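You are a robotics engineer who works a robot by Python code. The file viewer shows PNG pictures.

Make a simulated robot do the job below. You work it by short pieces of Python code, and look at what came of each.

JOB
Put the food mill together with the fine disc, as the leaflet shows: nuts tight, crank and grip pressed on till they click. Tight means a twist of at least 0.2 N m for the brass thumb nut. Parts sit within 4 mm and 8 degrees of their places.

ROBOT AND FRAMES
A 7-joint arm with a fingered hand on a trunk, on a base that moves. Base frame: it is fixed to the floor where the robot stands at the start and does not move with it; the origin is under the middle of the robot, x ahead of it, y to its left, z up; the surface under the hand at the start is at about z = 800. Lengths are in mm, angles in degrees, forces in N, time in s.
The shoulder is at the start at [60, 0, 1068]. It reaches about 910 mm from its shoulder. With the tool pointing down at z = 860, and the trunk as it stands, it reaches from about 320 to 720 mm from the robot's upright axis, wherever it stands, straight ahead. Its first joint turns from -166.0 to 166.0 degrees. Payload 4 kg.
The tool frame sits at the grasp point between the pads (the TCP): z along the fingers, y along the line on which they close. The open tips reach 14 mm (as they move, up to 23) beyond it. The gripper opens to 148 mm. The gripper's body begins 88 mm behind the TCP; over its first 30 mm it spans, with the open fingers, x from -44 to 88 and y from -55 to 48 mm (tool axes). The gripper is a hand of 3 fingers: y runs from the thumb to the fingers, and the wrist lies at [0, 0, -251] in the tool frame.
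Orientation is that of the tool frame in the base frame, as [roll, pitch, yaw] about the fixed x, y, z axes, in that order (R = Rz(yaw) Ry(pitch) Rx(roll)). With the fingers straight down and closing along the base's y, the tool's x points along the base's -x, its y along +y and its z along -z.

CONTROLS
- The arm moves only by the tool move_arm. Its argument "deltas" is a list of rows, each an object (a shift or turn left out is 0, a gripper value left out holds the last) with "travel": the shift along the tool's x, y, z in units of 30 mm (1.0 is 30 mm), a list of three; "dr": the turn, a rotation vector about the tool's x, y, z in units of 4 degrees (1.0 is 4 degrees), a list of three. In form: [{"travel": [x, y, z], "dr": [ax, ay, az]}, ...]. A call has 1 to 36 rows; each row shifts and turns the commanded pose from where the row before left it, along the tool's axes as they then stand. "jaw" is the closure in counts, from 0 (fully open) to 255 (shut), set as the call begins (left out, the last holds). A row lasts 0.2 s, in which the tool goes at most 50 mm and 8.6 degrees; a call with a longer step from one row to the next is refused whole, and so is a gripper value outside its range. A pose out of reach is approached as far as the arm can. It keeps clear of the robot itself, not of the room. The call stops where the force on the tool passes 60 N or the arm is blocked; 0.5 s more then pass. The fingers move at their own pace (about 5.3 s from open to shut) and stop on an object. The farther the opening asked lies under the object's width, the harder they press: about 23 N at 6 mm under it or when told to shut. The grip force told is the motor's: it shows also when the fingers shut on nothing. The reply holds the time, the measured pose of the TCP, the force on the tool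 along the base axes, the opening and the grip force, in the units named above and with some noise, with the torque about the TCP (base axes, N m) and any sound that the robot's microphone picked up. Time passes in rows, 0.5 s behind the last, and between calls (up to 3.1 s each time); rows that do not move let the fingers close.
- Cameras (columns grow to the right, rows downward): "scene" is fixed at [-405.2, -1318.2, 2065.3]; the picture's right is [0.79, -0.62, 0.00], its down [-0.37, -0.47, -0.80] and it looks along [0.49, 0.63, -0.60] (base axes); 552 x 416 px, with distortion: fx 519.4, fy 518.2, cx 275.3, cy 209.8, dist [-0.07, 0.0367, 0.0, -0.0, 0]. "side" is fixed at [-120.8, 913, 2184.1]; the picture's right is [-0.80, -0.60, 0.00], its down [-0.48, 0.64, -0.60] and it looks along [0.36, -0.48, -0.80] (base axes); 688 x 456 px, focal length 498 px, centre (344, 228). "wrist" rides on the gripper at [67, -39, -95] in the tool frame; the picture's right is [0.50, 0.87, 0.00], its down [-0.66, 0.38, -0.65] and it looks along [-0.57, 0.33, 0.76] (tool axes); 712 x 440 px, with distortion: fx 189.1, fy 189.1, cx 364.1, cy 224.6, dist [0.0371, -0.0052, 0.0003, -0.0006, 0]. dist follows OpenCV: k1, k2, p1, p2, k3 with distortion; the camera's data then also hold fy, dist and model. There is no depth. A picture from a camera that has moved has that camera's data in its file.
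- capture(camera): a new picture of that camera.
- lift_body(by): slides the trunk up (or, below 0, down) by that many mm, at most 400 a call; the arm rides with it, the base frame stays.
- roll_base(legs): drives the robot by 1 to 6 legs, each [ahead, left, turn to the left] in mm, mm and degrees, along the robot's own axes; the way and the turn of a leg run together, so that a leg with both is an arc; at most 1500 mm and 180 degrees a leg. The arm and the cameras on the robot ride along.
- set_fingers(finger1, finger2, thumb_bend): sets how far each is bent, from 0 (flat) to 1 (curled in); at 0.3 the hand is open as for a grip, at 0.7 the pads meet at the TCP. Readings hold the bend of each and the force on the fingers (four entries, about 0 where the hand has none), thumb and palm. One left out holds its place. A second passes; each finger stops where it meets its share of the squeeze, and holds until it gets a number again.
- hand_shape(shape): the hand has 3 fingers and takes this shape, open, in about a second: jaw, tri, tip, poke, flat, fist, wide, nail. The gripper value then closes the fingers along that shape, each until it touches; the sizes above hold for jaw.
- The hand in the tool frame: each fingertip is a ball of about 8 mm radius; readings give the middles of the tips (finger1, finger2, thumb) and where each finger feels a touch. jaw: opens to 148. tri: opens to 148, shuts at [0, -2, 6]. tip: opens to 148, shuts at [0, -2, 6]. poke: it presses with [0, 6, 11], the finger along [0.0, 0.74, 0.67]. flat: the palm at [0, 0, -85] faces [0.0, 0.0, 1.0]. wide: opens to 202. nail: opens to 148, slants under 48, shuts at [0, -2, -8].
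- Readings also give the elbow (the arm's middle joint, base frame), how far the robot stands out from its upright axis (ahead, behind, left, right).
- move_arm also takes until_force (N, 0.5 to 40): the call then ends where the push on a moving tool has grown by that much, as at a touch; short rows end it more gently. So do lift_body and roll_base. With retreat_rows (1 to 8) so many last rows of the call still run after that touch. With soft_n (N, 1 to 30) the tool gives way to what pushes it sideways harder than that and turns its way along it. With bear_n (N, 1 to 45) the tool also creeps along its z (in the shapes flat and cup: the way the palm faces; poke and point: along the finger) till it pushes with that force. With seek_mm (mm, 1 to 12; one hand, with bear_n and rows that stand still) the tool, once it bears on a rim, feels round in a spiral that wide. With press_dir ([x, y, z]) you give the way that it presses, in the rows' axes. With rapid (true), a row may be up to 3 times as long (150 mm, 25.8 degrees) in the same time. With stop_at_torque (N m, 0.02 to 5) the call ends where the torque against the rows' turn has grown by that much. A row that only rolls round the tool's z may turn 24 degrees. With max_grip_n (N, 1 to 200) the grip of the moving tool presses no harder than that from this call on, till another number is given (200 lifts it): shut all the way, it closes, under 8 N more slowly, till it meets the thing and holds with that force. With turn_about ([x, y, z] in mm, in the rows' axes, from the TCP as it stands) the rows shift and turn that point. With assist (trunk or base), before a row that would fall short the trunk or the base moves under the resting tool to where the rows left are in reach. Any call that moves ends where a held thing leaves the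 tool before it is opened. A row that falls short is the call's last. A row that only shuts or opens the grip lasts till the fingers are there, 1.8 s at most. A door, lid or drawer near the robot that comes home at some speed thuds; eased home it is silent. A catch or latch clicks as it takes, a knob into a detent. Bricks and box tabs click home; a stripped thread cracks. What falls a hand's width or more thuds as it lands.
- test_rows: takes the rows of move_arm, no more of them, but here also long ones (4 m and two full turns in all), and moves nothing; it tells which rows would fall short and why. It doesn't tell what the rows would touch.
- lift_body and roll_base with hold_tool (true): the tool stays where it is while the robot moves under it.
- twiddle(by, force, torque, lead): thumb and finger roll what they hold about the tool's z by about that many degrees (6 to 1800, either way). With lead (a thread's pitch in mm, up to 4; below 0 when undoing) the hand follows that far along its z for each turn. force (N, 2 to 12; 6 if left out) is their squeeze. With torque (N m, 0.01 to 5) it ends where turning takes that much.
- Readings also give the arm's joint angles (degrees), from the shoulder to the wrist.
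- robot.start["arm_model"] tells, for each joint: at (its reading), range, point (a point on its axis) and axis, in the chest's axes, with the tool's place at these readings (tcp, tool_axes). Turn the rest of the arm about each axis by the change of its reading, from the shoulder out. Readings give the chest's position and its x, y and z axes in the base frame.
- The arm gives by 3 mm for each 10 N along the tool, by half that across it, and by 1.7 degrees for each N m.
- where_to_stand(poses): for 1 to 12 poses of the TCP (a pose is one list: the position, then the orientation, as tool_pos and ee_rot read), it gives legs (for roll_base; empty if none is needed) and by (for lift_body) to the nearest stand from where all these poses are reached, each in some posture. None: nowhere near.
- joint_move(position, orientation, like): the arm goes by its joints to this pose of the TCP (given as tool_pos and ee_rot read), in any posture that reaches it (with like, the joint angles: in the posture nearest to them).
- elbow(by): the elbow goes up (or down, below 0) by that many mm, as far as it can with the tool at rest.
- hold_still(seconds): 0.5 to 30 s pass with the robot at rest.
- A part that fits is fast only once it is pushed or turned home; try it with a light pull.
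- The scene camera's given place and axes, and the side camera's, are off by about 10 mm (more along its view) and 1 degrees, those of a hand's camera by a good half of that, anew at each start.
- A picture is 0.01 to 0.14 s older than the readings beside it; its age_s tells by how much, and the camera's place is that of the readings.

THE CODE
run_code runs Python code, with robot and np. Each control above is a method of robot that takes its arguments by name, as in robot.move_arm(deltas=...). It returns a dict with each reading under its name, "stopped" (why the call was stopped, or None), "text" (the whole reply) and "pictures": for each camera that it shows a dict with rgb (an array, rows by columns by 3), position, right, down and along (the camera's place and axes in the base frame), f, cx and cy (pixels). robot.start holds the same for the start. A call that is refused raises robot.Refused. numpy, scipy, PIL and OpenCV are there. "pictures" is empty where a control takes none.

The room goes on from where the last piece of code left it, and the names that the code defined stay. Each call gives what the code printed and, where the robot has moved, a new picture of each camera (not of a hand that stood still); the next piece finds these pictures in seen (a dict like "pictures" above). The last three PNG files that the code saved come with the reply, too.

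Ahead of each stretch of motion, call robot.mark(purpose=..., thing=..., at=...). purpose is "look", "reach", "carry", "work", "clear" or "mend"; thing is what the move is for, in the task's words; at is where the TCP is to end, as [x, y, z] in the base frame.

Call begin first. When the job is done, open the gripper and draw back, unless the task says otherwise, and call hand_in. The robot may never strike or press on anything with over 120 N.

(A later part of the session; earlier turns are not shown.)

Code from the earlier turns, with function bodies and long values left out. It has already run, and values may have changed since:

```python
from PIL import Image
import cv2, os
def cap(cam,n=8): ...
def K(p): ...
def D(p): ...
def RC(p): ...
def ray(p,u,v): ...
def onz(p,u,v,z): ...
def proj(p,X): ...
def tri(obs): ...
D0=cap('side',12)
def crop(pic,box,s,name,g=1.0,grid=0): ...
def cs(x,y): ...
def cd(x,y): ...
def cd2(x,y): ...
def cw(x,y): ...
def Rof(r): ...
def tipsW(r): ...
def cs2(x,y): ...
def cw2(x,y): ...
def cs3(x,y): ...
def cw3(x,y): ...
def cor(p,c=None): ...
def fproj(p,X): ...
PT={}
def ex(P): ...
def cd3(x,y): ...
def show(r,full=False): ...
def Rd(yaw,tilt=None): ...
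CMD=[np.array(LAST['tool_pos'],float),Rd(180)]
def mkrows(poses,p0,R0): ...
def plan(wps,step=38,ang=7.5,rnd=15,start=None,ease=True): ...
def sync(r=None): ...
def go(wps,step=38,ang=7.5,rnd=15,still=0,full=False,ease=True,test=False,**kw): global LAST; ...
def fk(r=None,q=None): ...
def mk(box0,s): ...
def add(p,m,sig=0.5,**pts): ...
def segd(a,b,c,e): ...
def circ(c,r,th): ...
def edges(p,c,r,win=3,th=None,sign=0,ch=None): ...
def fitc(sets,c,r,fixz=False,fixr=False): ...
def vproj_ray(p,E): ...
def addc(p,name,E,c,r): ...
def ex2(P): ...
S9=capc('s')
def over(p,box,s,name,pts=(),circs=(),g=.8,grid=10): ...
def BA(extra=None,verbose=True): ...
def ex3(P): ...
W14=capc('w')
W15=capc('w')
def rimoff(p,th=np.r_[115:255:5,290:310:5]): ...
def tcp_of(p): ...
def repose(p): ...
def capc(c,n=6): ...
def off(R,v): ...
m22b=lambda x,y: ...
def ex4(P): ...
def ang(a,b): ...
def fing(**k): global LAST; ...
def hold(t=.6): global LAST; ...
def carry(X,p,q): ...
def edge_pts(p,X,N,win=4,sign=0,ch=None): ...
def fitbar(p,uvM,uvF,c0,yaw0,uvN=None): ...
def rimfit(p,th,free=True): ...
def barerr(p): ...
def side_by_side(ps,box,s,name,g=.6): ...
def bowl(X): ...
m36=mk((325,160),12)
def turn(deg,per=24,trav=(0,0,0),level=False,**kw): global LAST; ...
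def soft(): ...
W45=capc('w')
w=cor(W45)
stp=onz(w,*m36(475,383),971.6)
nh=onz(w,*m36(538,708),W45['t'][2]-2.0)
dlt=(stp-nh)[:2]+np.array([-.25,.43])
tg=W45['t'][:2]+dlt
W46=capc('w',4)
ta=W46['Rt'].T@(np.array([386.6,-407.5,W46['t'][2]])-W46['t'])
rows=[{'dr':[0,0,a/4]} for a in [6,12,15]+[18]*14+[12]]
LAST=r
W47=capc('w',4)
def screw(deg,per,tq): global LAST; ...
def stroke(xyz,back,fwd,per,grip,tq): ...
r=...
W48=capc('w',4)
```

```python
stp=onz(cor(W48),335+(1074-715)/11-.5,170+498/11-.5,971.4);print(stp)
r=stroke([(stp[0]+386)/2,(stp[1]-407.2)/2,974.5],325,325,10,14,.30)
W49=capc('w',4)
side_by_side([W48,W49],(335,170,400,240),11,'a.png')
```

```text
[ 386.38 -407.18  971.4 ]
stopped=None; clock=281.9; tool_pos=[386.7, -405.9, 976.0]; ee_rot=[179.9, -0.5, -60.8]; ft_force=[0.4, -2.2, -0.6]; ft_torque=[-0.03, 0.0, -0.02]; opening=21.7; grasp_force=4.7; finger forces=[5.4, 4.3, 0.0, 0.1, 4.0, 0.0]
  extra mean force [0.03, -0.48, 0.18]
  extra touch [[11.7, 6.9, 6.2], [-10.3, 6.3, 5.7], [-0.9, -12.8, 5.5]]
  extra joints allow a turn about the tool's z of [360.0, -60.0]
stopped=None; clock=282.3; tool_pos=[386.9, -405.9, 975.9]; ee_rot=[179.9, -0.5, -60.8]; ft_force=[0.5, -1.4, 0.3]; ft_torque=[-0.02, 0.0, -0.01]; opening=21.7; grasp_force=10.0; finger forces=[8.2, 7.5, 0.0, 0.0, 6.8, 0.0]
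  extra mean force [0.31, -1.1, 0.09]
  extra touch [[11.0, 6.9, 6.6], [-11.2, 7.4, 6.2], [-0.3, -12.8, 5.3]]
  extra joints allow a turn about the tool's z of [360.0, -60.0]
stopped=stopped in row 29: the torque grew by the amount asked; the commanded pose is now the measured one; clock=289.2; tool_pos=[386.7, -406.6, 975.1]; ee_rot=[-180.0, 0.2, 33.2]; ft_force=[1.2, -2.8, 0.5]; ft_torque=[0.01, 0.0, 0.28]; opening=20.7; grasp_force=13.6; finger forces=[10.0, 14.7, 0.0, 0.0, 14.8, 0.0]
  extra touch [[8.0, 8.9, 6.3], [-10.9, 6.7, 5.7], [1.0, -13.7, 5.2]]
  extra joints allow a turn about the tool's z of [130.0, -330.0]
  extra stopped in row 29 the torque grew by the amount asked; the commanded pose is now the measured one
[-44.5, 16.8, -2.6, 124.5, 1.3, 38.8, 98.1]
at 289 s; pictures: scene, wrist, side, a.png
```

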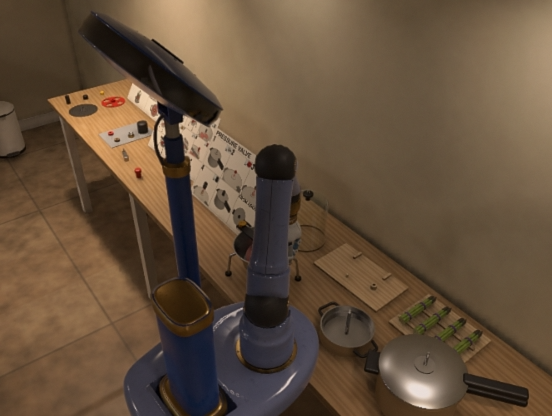

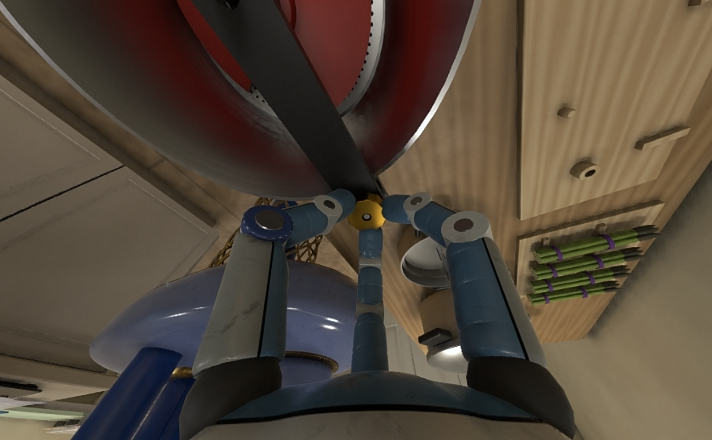

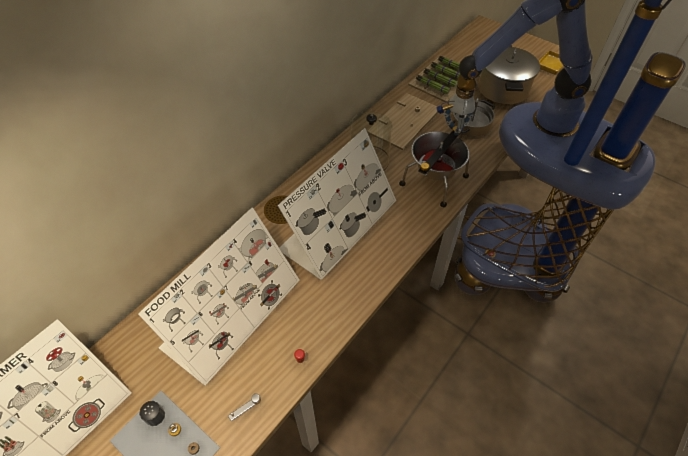

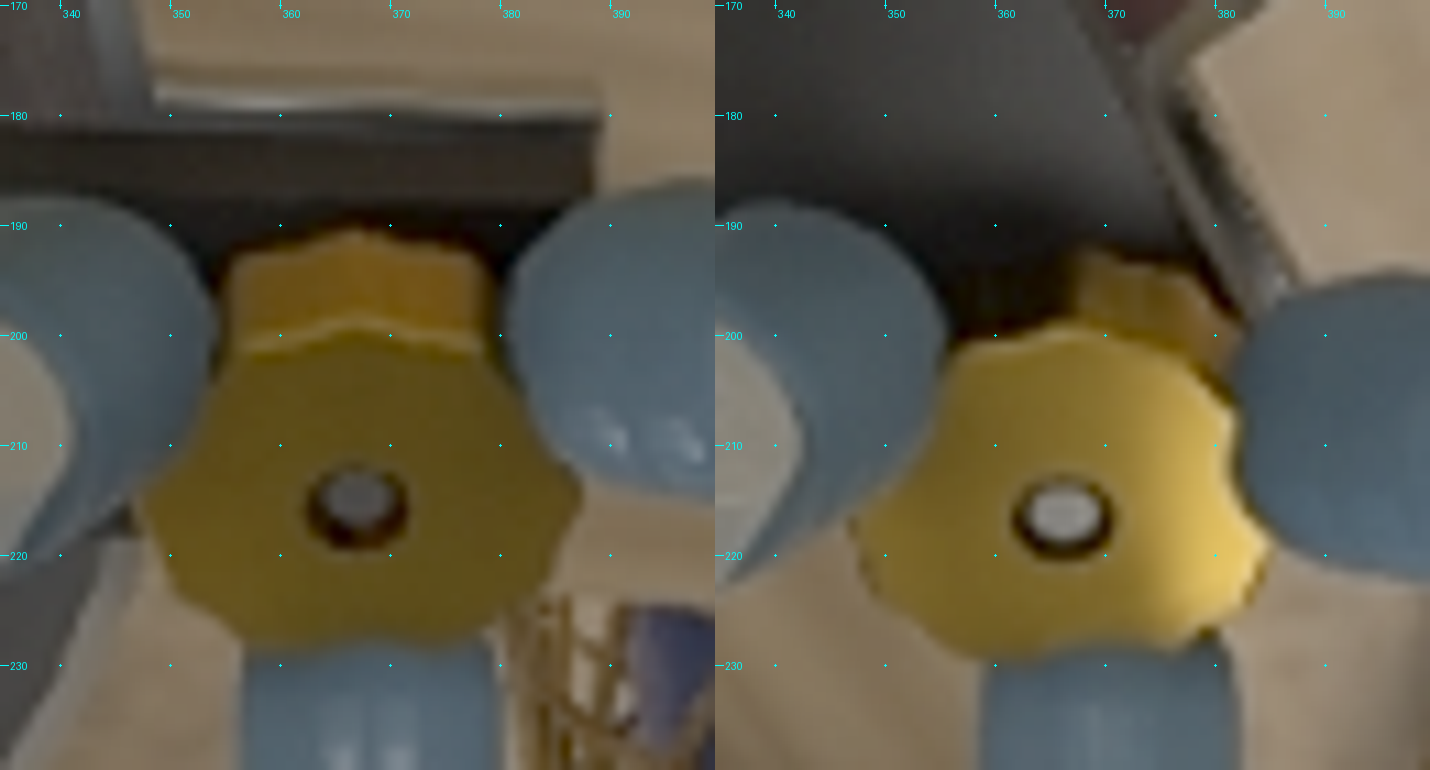

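```python
robot.mark(purpose='clear',thing='second brass thumb nut',at=[370,-385,1090])
r=go([],still=2,jaw=190)
sync()
r=go([(CMD[0]+[0,0,30],Rd(36)),([370,-385,1090],Rd(70))],step=22,ang=8.3)
robot.mark(purpose='reach',thing='crank',at=[348,702,825])
r=robot.roll_base(legs=[[-80,92,0],[5,430,0],[123,330,0]]);LAST=r;show(r,1);sync()
W50=capc('w');S50=capc('s');D50=capc('d')
crop(D50,(215,340,315,435),11,'a.png',.9,10)
```

```text
stopped=None; clock=290.6; tool_pos=[386.3, -406.1, 975.1]; ee_rot=[180.0, 0.2, 32.6]; ft_force=[0.1, -0.6, 0.6]; ft_torque=[-0.04, -0.03, -0.01]; opening=36.7; grasp_force=0.0; finger forces=[0.0, 0.0, 0.0, 0.0, 0.0, 0.0]
  extra mean force [0.28, -0.82, 0.1]
  extra joints allow a turn about the tool's z of [130.0, -330.0]
stopped=None; clock=292.6; tool_pos=[369.7, -385.7, 1091.5]; ee_rot=[-179.9, -0.3, 70.4]; ft_force=[-0.1, 0.2, -0.7]; ft_torque=[0.04, -0.02, 0.0]; opening=36.8; grasp_force=0.0; finger forces=[0.0, 0.0, 0.0, 0.1, 0.1, 0.0]
  extra joints allow a turn about the tool's z of [100.0, -240.0]
stopped=None; clock=299.4; tool_pos=[412.2, 462.4, 1090.9]; ee_rot=[-179.9, -0.2, 70.4]; ft_force=[-0.3, 1.1, 0.1]; ft_torque=[0.01, 0.0, -0.04]; opening=36.8; grasp_force=0.1; finger forces=[0.0, 0.1, 0.0, 0.0, 0.0, 0.0]; fingertips=[[22.9, 14.5, 5.9], [-23.2, 14.4, 6.1], [-0.3, -27.8, 6.0]]; joint angles=[-43.4, 5.3, 3.1, 115.4, -0.1, 59.2, 66.7]; elbow=[207.8, 244.1, 1474.2]; robot x, y, heading=[102.7, 195.4, 0.4]; chest position=[102.9, 195.8, 1142.8]; trunk travel left (down, up)=[-579.0, 11.0]; bend=[0.6, 0.6, 0.6]
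at 299 s; pictures: scene, wrist, side, a.png
```

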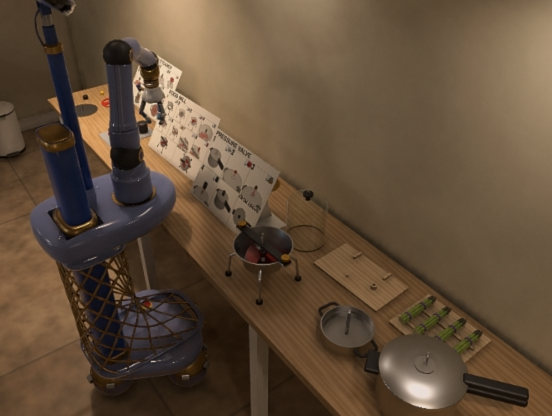

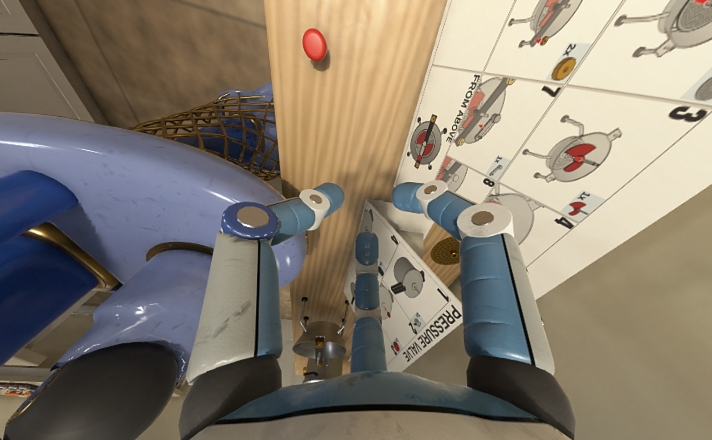

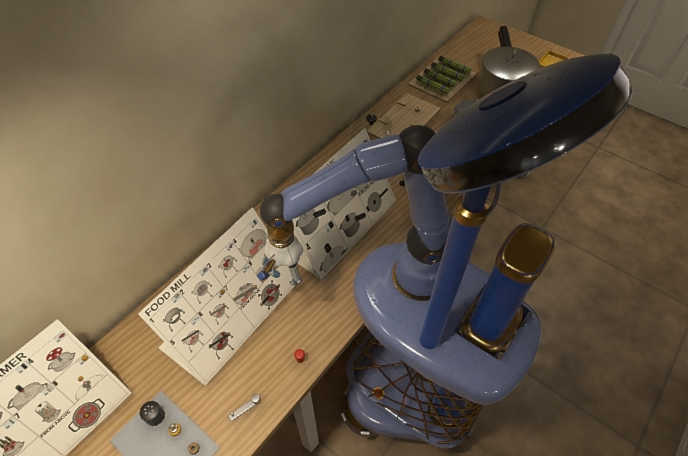

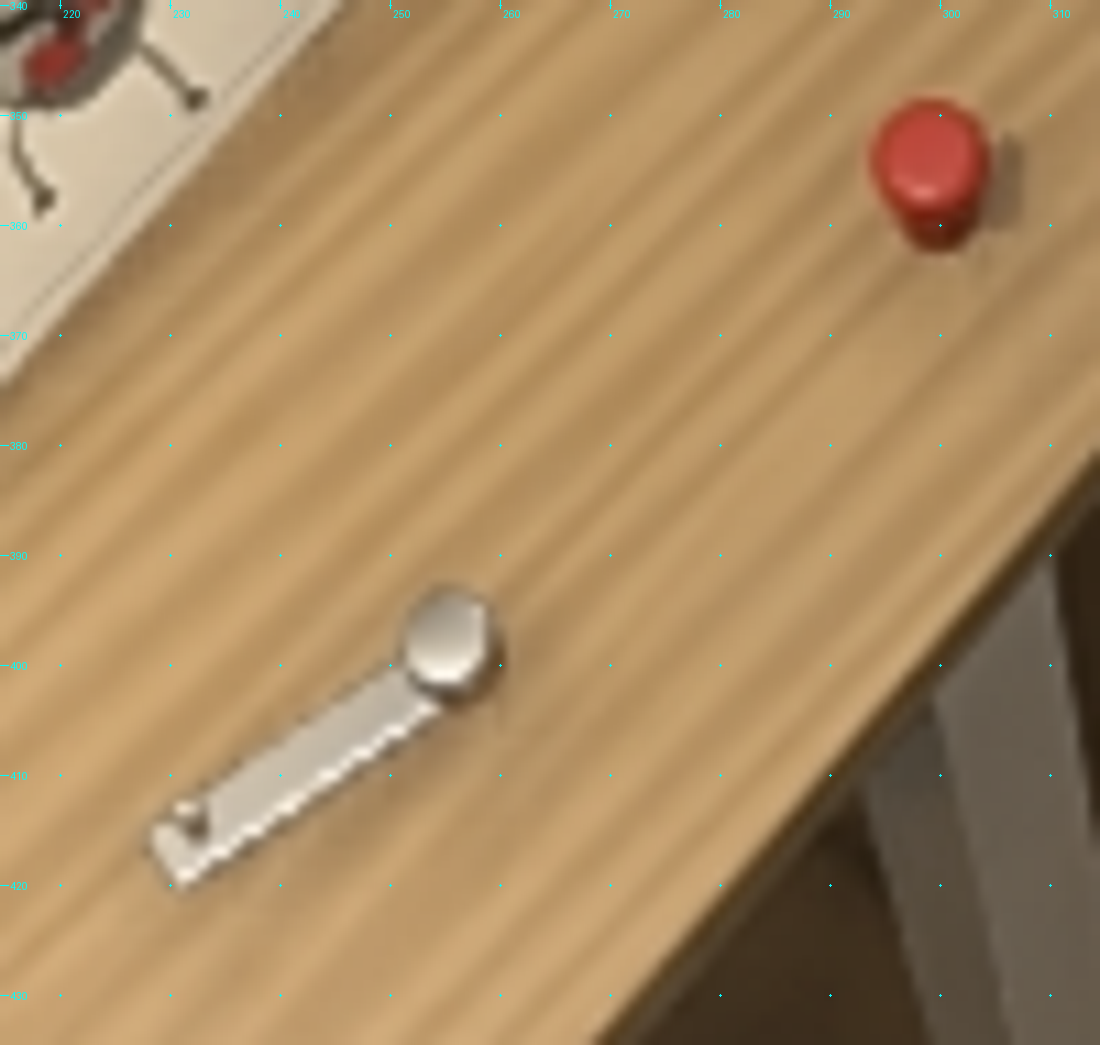

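```python
r=go([([365,640,1020],Rd(135)),([349,698,915],Rd(164))],step=30,rnd=20,full=True)
W51=capc('w')
crop(W51,(320,110,490,230),8,'a.png',.9,10)
crop(W51,(0,100,560,440),2.5,'b.png',1,20)
crop(W50,(395,60,535,200),8,'c.png',1,10)
```

```text
stopped=None; clock=302.9; tool_pos=[348.8, 698.8, 914.3]; ee_rot=[-179.7, 0.1, 164.0]; ft_force=[-0.4, 0.0, 0.3]; ft_torque=[0.01, 0.01, 0.01]; opening=36.8; grasp_force=0.0; finger forces=[0.1, 0.0, 0.0, 0.0, 0.0, 0.0]; fingertips=[[22.9, 14.5, 5.9], [-22.8, 12.8, 5.3], [-0.3, -27.8, 6.0]]; joint angles=[-55.9, 48.4, 20.8, 84.1, -19.9, 51.5, 9.4]; elbow=[302.3, 433.5, 1342.0]; robot x, y, heading=[102.5, 195.0, 0.4]; chest position=[104.8, 194.4, 1143.4]; trunk travel left (down, up)=[-579.0, 11.0]; bend=[0.6, 0.6, 0.6]
  extra joints allow a turn about the tool's z of [210.0, -210.0]
at 303 s; pictures: scene, wrist, side, a.png, b.png, c.png
```

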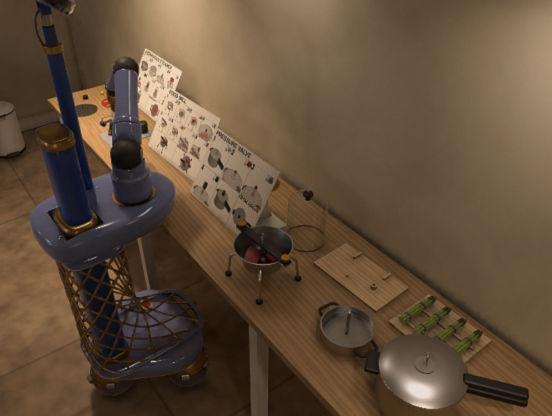

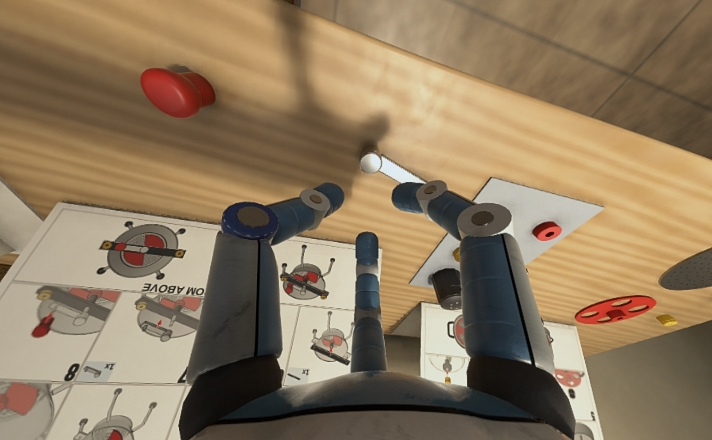

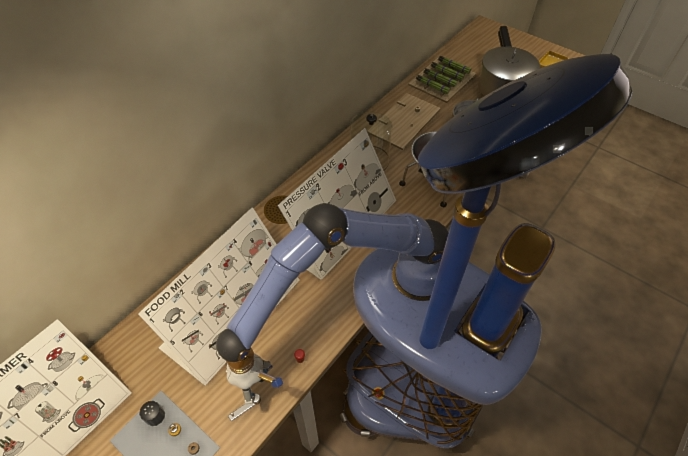

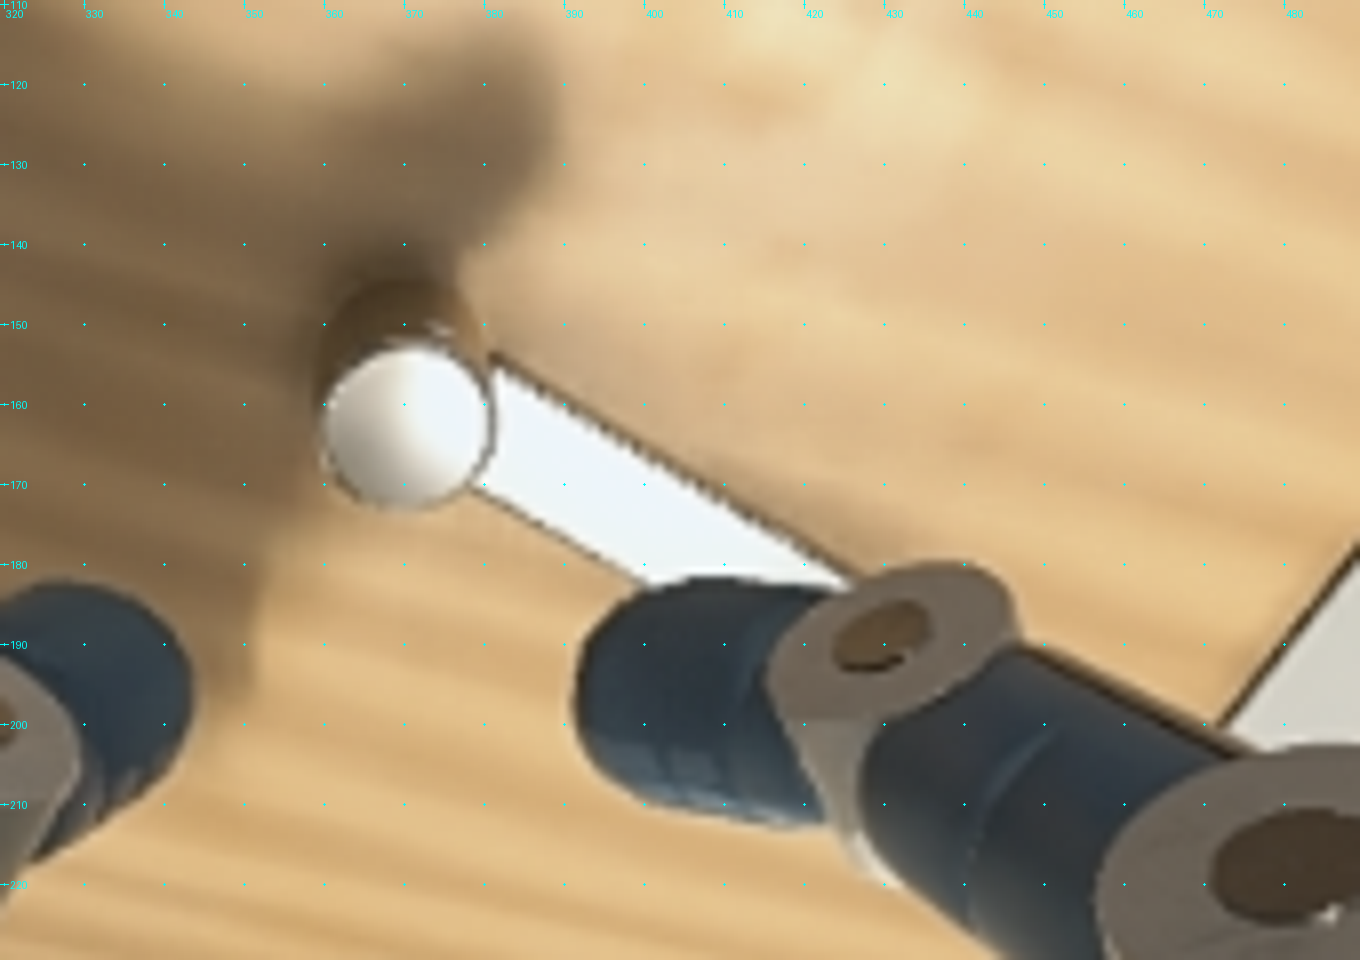

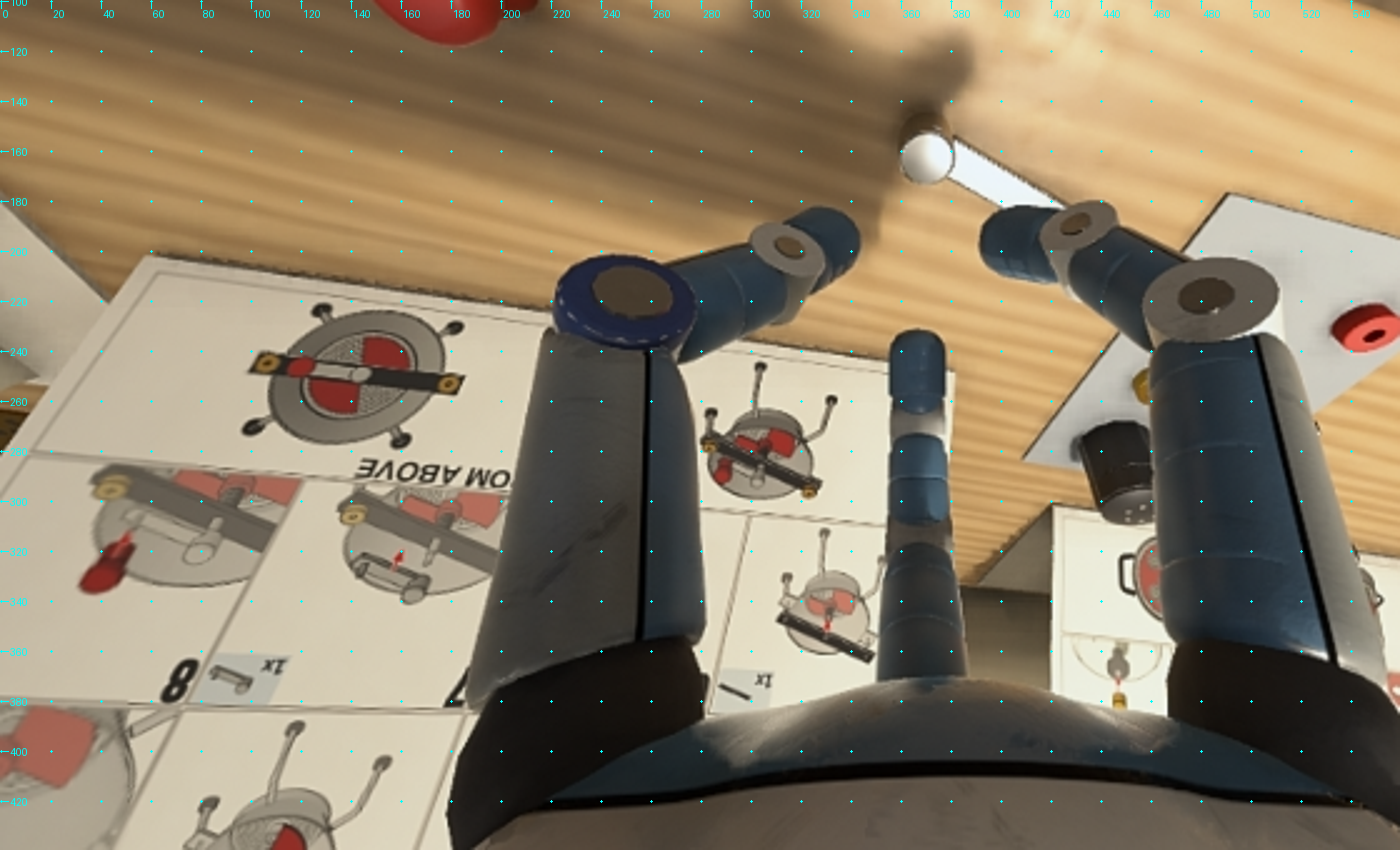

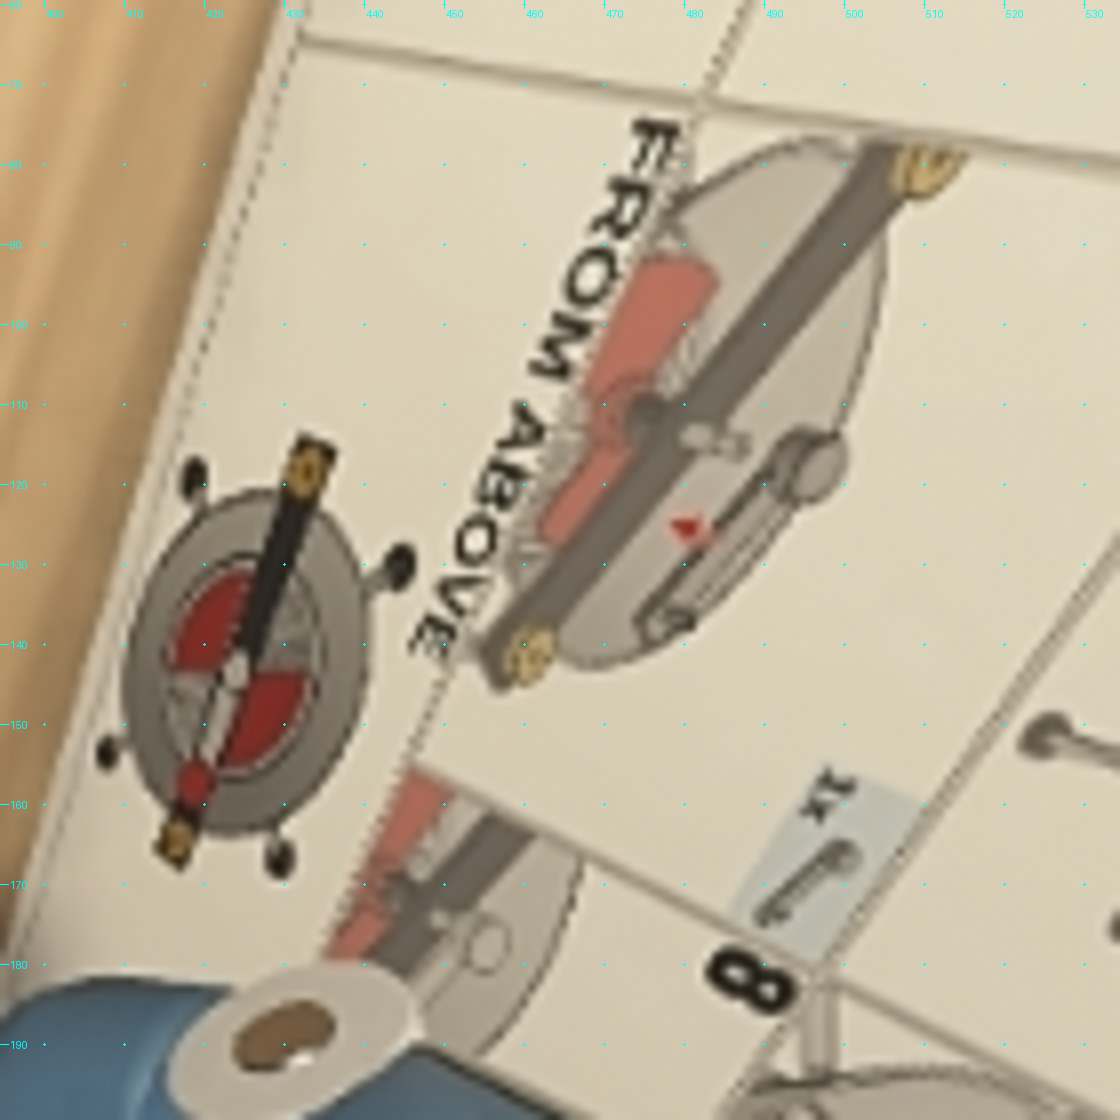

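```python
m51=mk((320,110),8);md=mk((215,340),11);ms9=mk((100,135),16);idn=lambda x,y:(x,y)
def redc(p,box):
    a=p['f32'][box[1]:box[3],box[0]:box[2]];m=(a[...,0]>1.9*a[...,1]);m=cv2.morphologyEx(m.astype(np.uint8),cv2.MORPH_CLOSE,np.ones((5,5)));ys,xs=np.nonzero(m);return xs.mean()+box[0],ys.mean()+box[1]
print(redc(W50,(295,20,335,70)))
add(W51,m51,.4,chub=(409,426));add(D50,md,.3,chub=(449,637));add(S9,ms9,.4,chub=(420,346))
add(W50,idn,.7,grip=redc(W50,(295,20,335,70)));add(W51,idn,1.2,grip=(169.5,92.5))
mb2=mk((0,100),2.5)
add(W51,mb2,.5,matA=(1228,194),matB=(1023,461),fmBL=(956,372),fmBR=(147,255))
mb4=mk((0,290),4)
add(D0,mb4,.5,matA=(880,628),matB=(642,402),fmBL=(821,382)); add(D0,mk((130,195),6),.5,fmBR=(1018,510))
add(S9,ms9,.6,matA=(180,207),fmBL=(768,160))
BA(ex4,['chub','grip','matA','matB','fmBL','fmBR','studLtop','nut1'])
w=cor(W51);d=cor(D50);zc=PT['chub'][2]
print('hub dia',np.linalg.norm(onz(w,*m51(320,428),zc)-onz(w,*m51(497,424),zc)))
for z in (800,802): print('base edge',onz(w,*m51(400,277),z),onz(w,*m51(408,338),zc))
for z in (806,810,814,818,822):
    print(z,[onz(w,*m51(*p),z)[:2] for p in [(492,361),(850,586),(470,486),(652,586)]],[onz(d,*md(*p),z)[:2] for p in [(405,662),(143,832),(443,712),(181,890)]])
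im=Image.fromarray(W51['rgb']).crop((25,275,215,390)).rotate(180).resize((1330,805),Image.BICUBIC);im.save('a.png')
crop(W51,(130,55,230,130),10,'b.png',.8,10)
```

```text
(np.float64(314.030303030303), np.float64(44.90909090909091))
s [  4.04  -1.08 -15.19   0.09  -0.99   0.4 ]
d [-3.82  1.38  7.31 -0.11  0.11  0.02]
w [-1.69  0.63 -4.9   0.26 -0.37 -0.05]
chub [348.8 703.9 820.1] w0.1 d0.2 s0.1
fmBL [489.  762.  805.8] w0.1 d0.1 s0.2
fmBR [502.6 342.  805. ] w0.1 d0.4
grip [329.5 540.4 835.9] s0.4 d0.4 w0.1 w1.1
matA [339.1 850.5 802.7] w0.2 d0.5 s0.3
matB [578.3 846.7 804.3] w0.0 d0.0
nut1 [ 599.3 -382.3  826.4] s0.3 d0.2 w0.7 w0.7 w0.2 w0.1 w0.1 w0.3 w0.3 w0.3 w0.1
studLtop [ 380.4 -183.8  971.8] d0.1 w0.7 w0.1 w0.3
{'disc0': array([728.79, -51.91, 803.03,  64.54]), 'rim': array([ 384.02, -295.91,  950.79,  100.1 ]), 'hole': array([ 384.01, -295.98,  881.24,   57.94])}
[[ 0.03  0.02  0.03  0.   -0.   -0.  ]
 [-0.09  0.09 -0.04  0.    0.02 -0.01]
 [ 0.01 -0.04 -0.02 -0.01 -0.   -0.  ]
 [-0.74  0.04 -0.35 -0.01  0.06  0.02]
 [ 0.77  1.12  0.57  0.09 -0.07 -0.03]
 [-0.45  0.29 -0.77  0.    0.04  0.01]]
hub dia 23.21523201024789
base edge [337.27 700.09 800.  ] [337.89 700.85 820.1 ]
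base edge [336.65 699.88 802.  ] [337.89 700.85 820.1 ]
806 [array([342.96, 714.54]), array([362.4 , 777.45]), array([360.94, 716.92]), array([369.6 , 748.41])] [array([357.38, 712.99]), array([379.69, 781.83]), array([341.34, 716.26]), array([362.47, 786.01])]
810 [array([341.57, 713.82]), array([360.64, 775.52]), array([359.21, 716.15]), array([367.7 , 747.03])] [array([356.  , 713.58]), array([378.24, 782.21]), array([340.01, 716.83]), array([361.07, 786.38])]
814 [array([340.19, 713.1 ]), array([358.88, 773.58]), array([357.47, 715.38]), array([365.8 , 745.66])] [array([354.62, 714.16]), array([376.8 , 782.59]), array([338.67, 717.4 ]), array([359.68, 786.75])]
818 [array([338.8 , 712.38]), array([357.11, 771.64]), array([355.74, 714.61]), array([363.89, 744.28])] [array([353.24, 714.74]), array([375.35, 782.97]), array([337.34, 717.98]), array([358.28, 787.12])]
822 [array([337.41, 711.66]), array([355.35, 769.7 ]), array([354.  , 713.85]), array([361.99, 742.9 ])] [array([351.86, 715.32]), array([373.91, 783.35]), array([336.01, 718.55]), array([356.89, 787.49])]
at 303 s; pictures: a.png, b.png
```

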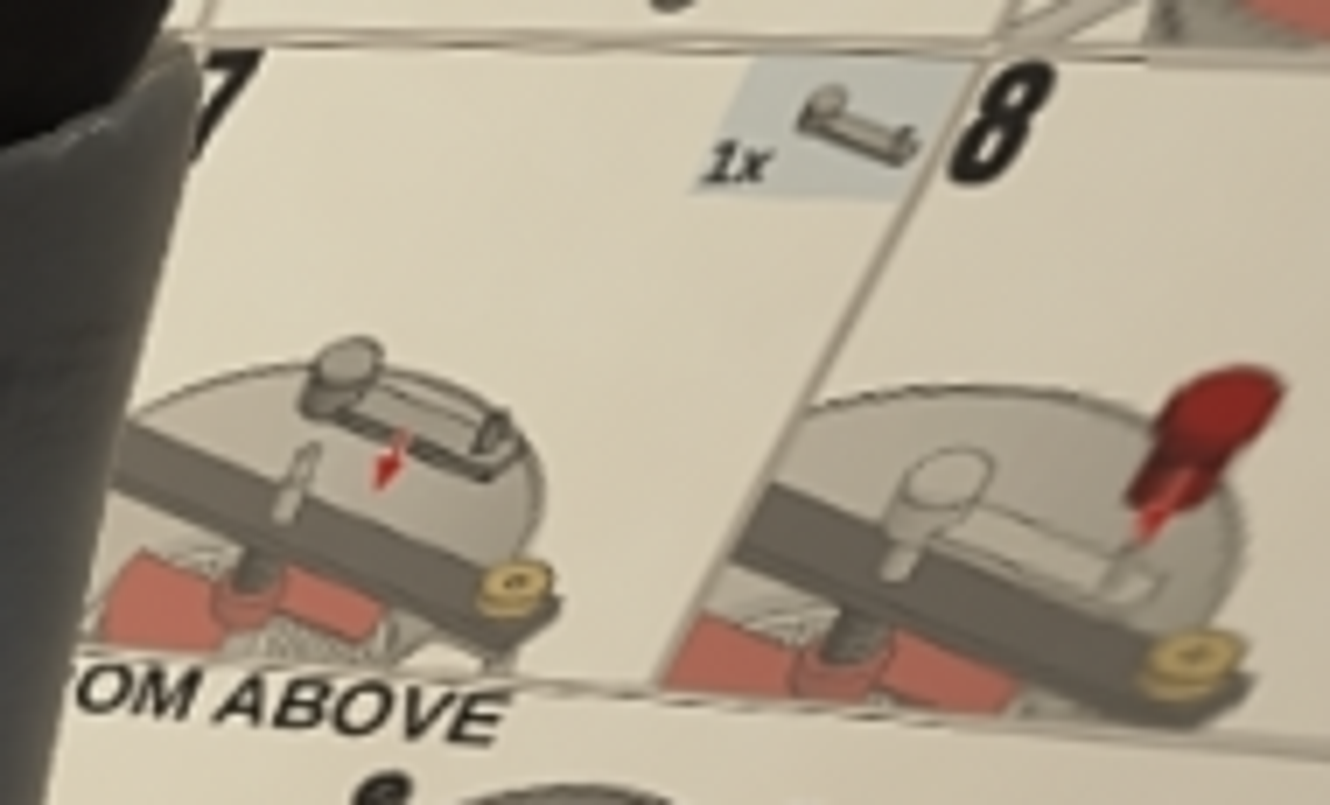

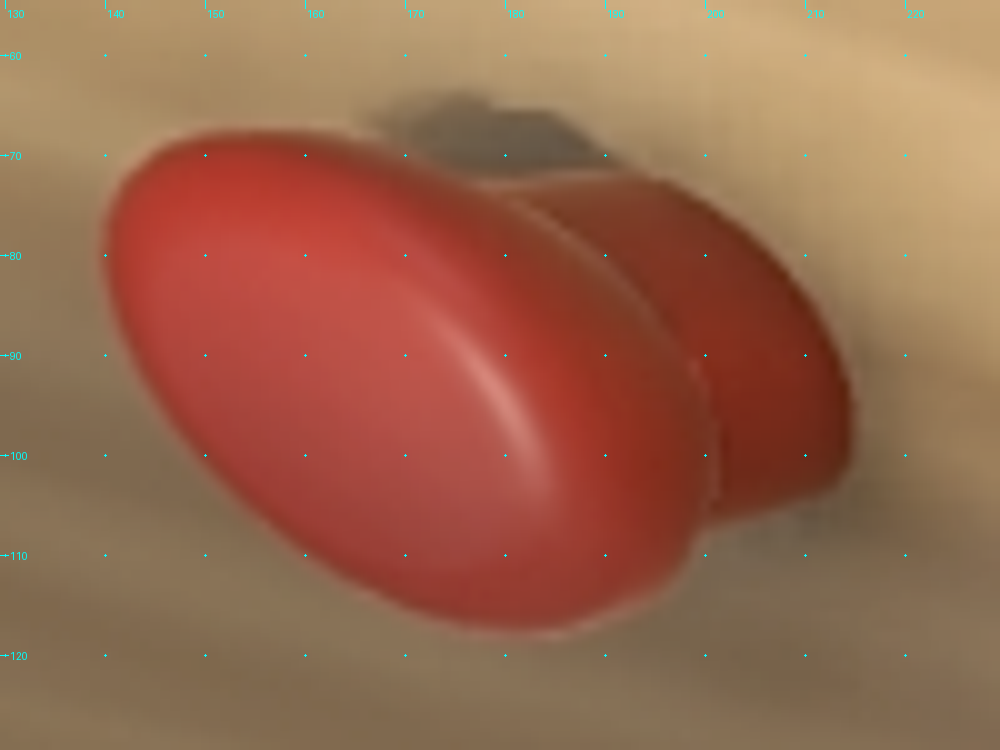

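```python
soft()
r=go([([348.8,703.6,846],Rd(163.3))],step=18,jaw=196)
W52=capc('w',8)
c=PT['chub']
over(W52,(330,155,450,240),11,'a.png',[c],[[*c,11.6],[c[0],c[1],800.3,11.6]],g=.8)
crop(W52,(380,150,580,300),6,'b.png',.8,10)
side_by_side([W14,W15],(650,285,712,335),11,'c.png',g=1.2)
```

```text
stopped=None; clock=304.5; tool_pos=[348.8, 702.0, 845.5]; ee_rot=[179.9, 0.4, 163.3]; ft_force=[-0.7, -0.4, 0.6]; ft_torque=[-0.03, 0.0, 0.01]; opening=32.5; grasp_force=0.0; finger forces=[0.0, 0.1, 0.0, 0.0, 0.0, 0.1]
  extra joints allow a turn about the tool's z of [210.0, -210.0]
at 305 s; pictures: scene, wrist, side, a.png, b.png, c.png
```

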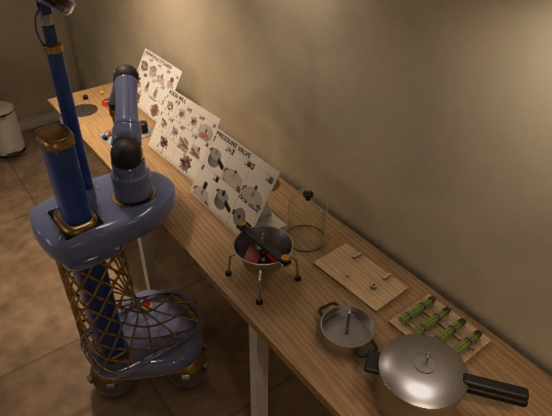

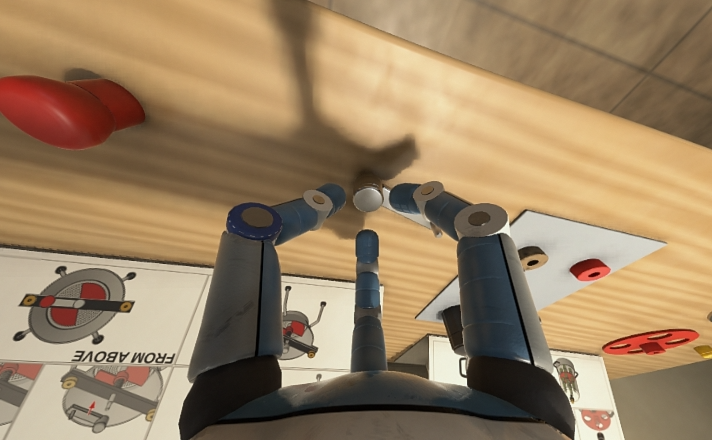

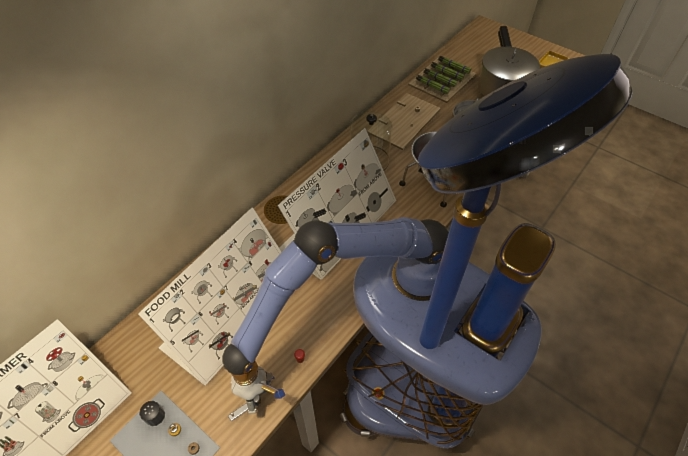

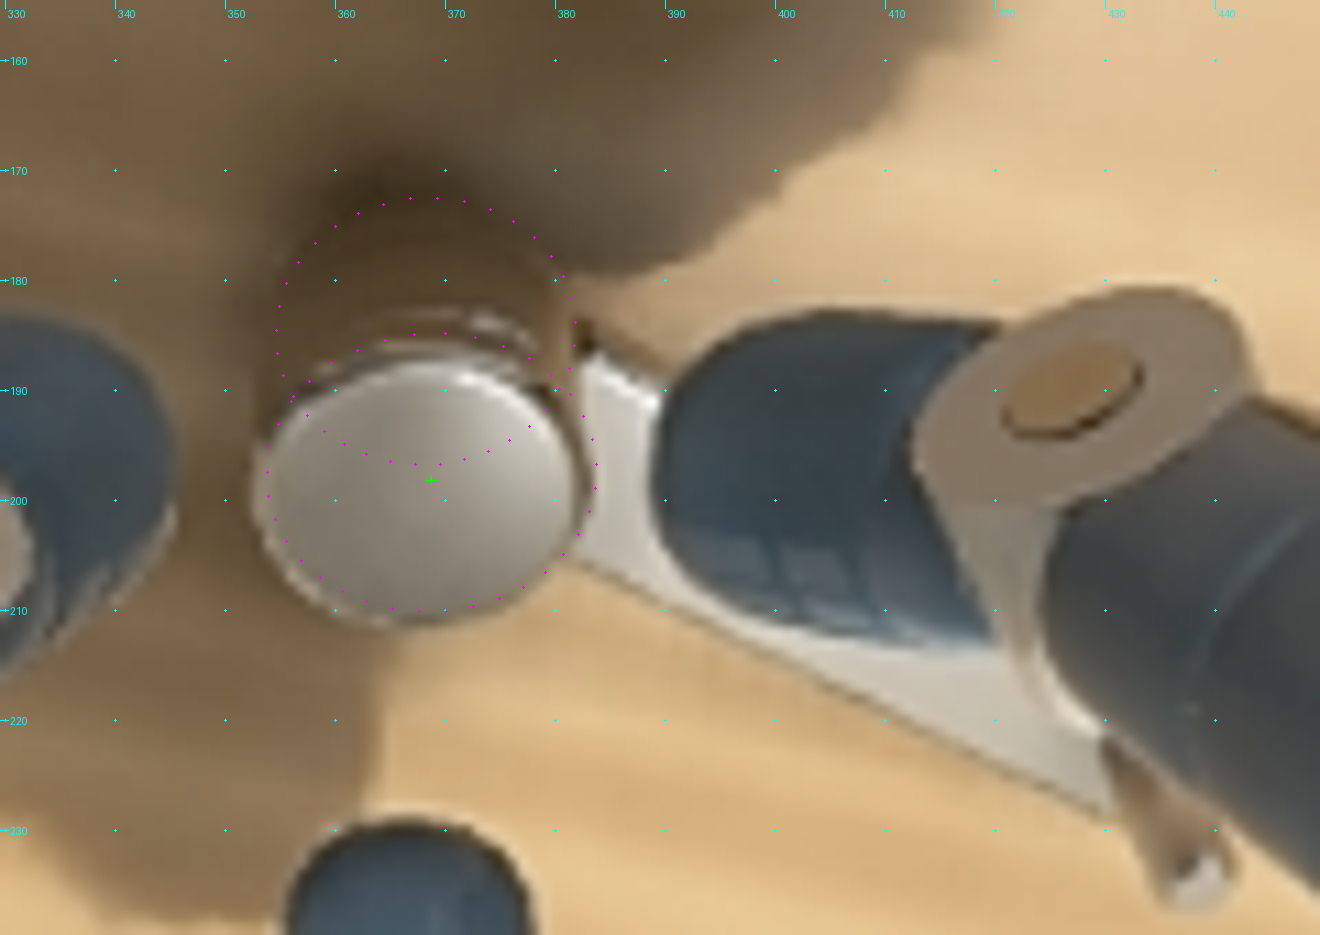

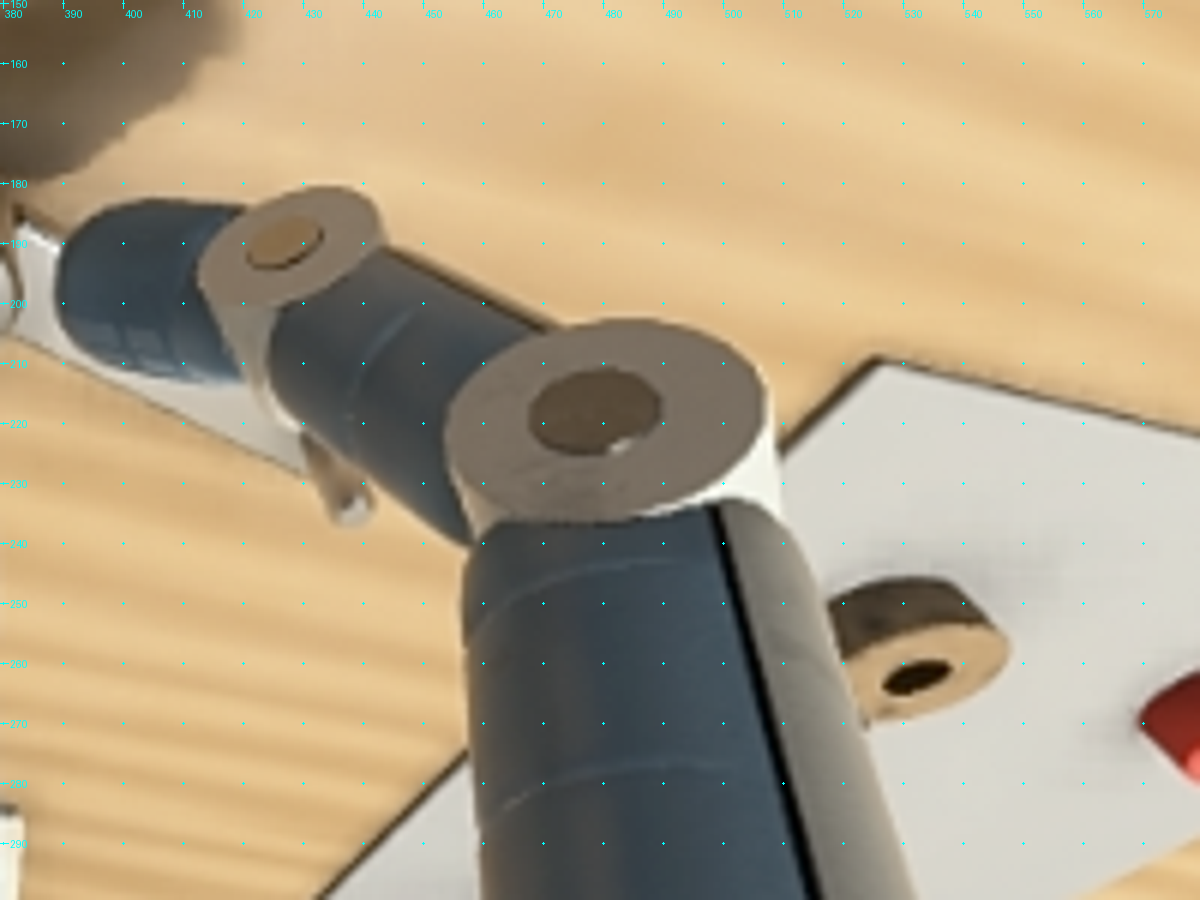

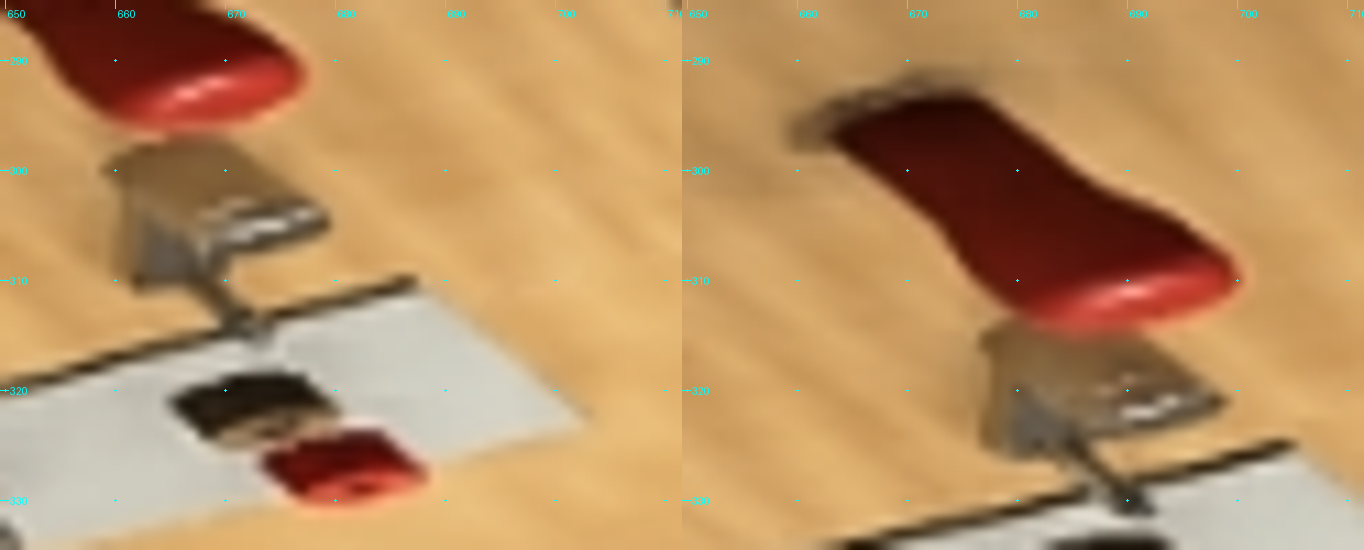

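```python
m52=mk((330,155),11);mc1=mk((650,285),11);mc2=lambda x,y:mc1(x-682,y)
add(W52,m52,.5,chub=(415,496),cpin=(1197,878),armN=(590,353));add(W51,m51,.5,armN=(494,361))
add(W52,mk((380,150),6),.5,matA=(878,361))
add(D50,md,.4,cpin=(187,810),armE1=(143,833),armE2=(181,890))
add(W14,mc1,.5,cpin=(252,328),armE1=(133,292),chub=(265,232),matA=(418,287));add(W15,mc2,.5,cpin=(1136,505),armE1=(1005,457),chub=(1158,418),matA=(1296,448))
add(S9,ms9,.6,cpin=(375,218),armE2=(352,265))
BA(ex4,['chub','cpin','armN','armE1','armE2','matA','grip'])
w=cor(W52)
ua=np.array([np.cos(np.radians(73.3)),np.sin(np.radians(73.3)),0]);va=np.array([-ua[1],ua[0],0])
def cr(X): return np.array([(X-PT['chub'])@ua,(X-PT['chub'])@va,X[2]])
for k in ('cpin','armN','armE1','armE2'): print(k,cr(PT[k]))
# right edge of the arm: intersect rays with its vertical plane
for hw in (8,8.5):
  for p,px in [(W52,m52(570,560)),(W52,m52(850,698)),(W52,m52(1105,815)),(W51,m51(470,486)),(W51,m51(652,586))]:
    o,d_=ray(cor(p),*px);t=(-hw-(o-PT['chub'])@va)/(d_@va);print(hw,cr(o+t*d_))
print('hub now',onz(w,*m52(415,496),PT['chub'][2]))
```

```text
s [  4.83  -0.78 -15.73   0.08  -0.96   0.38]
d [-3.86  1.78  9.96 -0.14  0.09  0.03]
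w [-1.6   0.66 -4.88  0.25 -0.35 -0.06]
armE1 [379.  780.6 807.6] d0.0 w0.2 w0.2
armE2 [362.7 784.4 805.6] d0.0 s0.0
armN [341.2 714.  811.4] w0.3 w0.5
chub [347.5 702.9 824. ] w0.2 d0.3 s0.5 w0.3 w0.2 w0.3
cpin [368.1 772.  824.8] w0.1 d0.0 w0.2 w0.2 s0.2
grip [329.4 540.3 836.3] s0.5 d0.6 w0.0 w1.1
matA [338.4 848.2 804.9] w0.0 d0.6 s0.4 w0.3 w0.5 w0.0
{'disc0': array([728.8 , -51.92, 803.03,  64.53]), 'rim': array([ 384.07, -295.87,  950.69,  100.13]), 'hole': array([ 384.06, -295.94,  881.13,   57.96])}
[[-0.27  0.14 -0.06  0.01  0.04 -0.01]
 [-0.01 -0.01 -0.01 -0.    0.    0.  ]
 [ 0.24 -0.04 -0.1  -0.   -0.03 -0.01]
 [-0.74  0.04 -0.31 -0.01  0.06  0.02]
 [ 0.77  1.11  0.61  0.09 -0.07 -0.03]
 [-0.45  0.29 -0.73  0.    0.04  0.01]]
cpin [ 72.06   0.17 824.84]
armN [  8.79   9.29 811.37]
armE1 [ 83.47  -7.82 807.64]
armE2 [ 82.42   8.94 805.57]
8 [ 18.7   -8.   809.06]
8 [ 46.72  -8.   809.23]
8 [ 75.43  -8.   808.06]
8 [ 16.57  -8.   808.29]
8 [ 49.82  -8.   806.22]
8.5 [ 19.11  -8.5  808.17]
8.5 [ 47.32  -8.5  808.34]
8.5 [ 76.22  -8.5  807.17]
8.5 [ 17.   -8.5 806.9]
8.5 [ 50.47  -8.5  804.82]
hub now [347.85 702.41 824.01]
at 305 s; pictures: none, as the robot has not moved
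```

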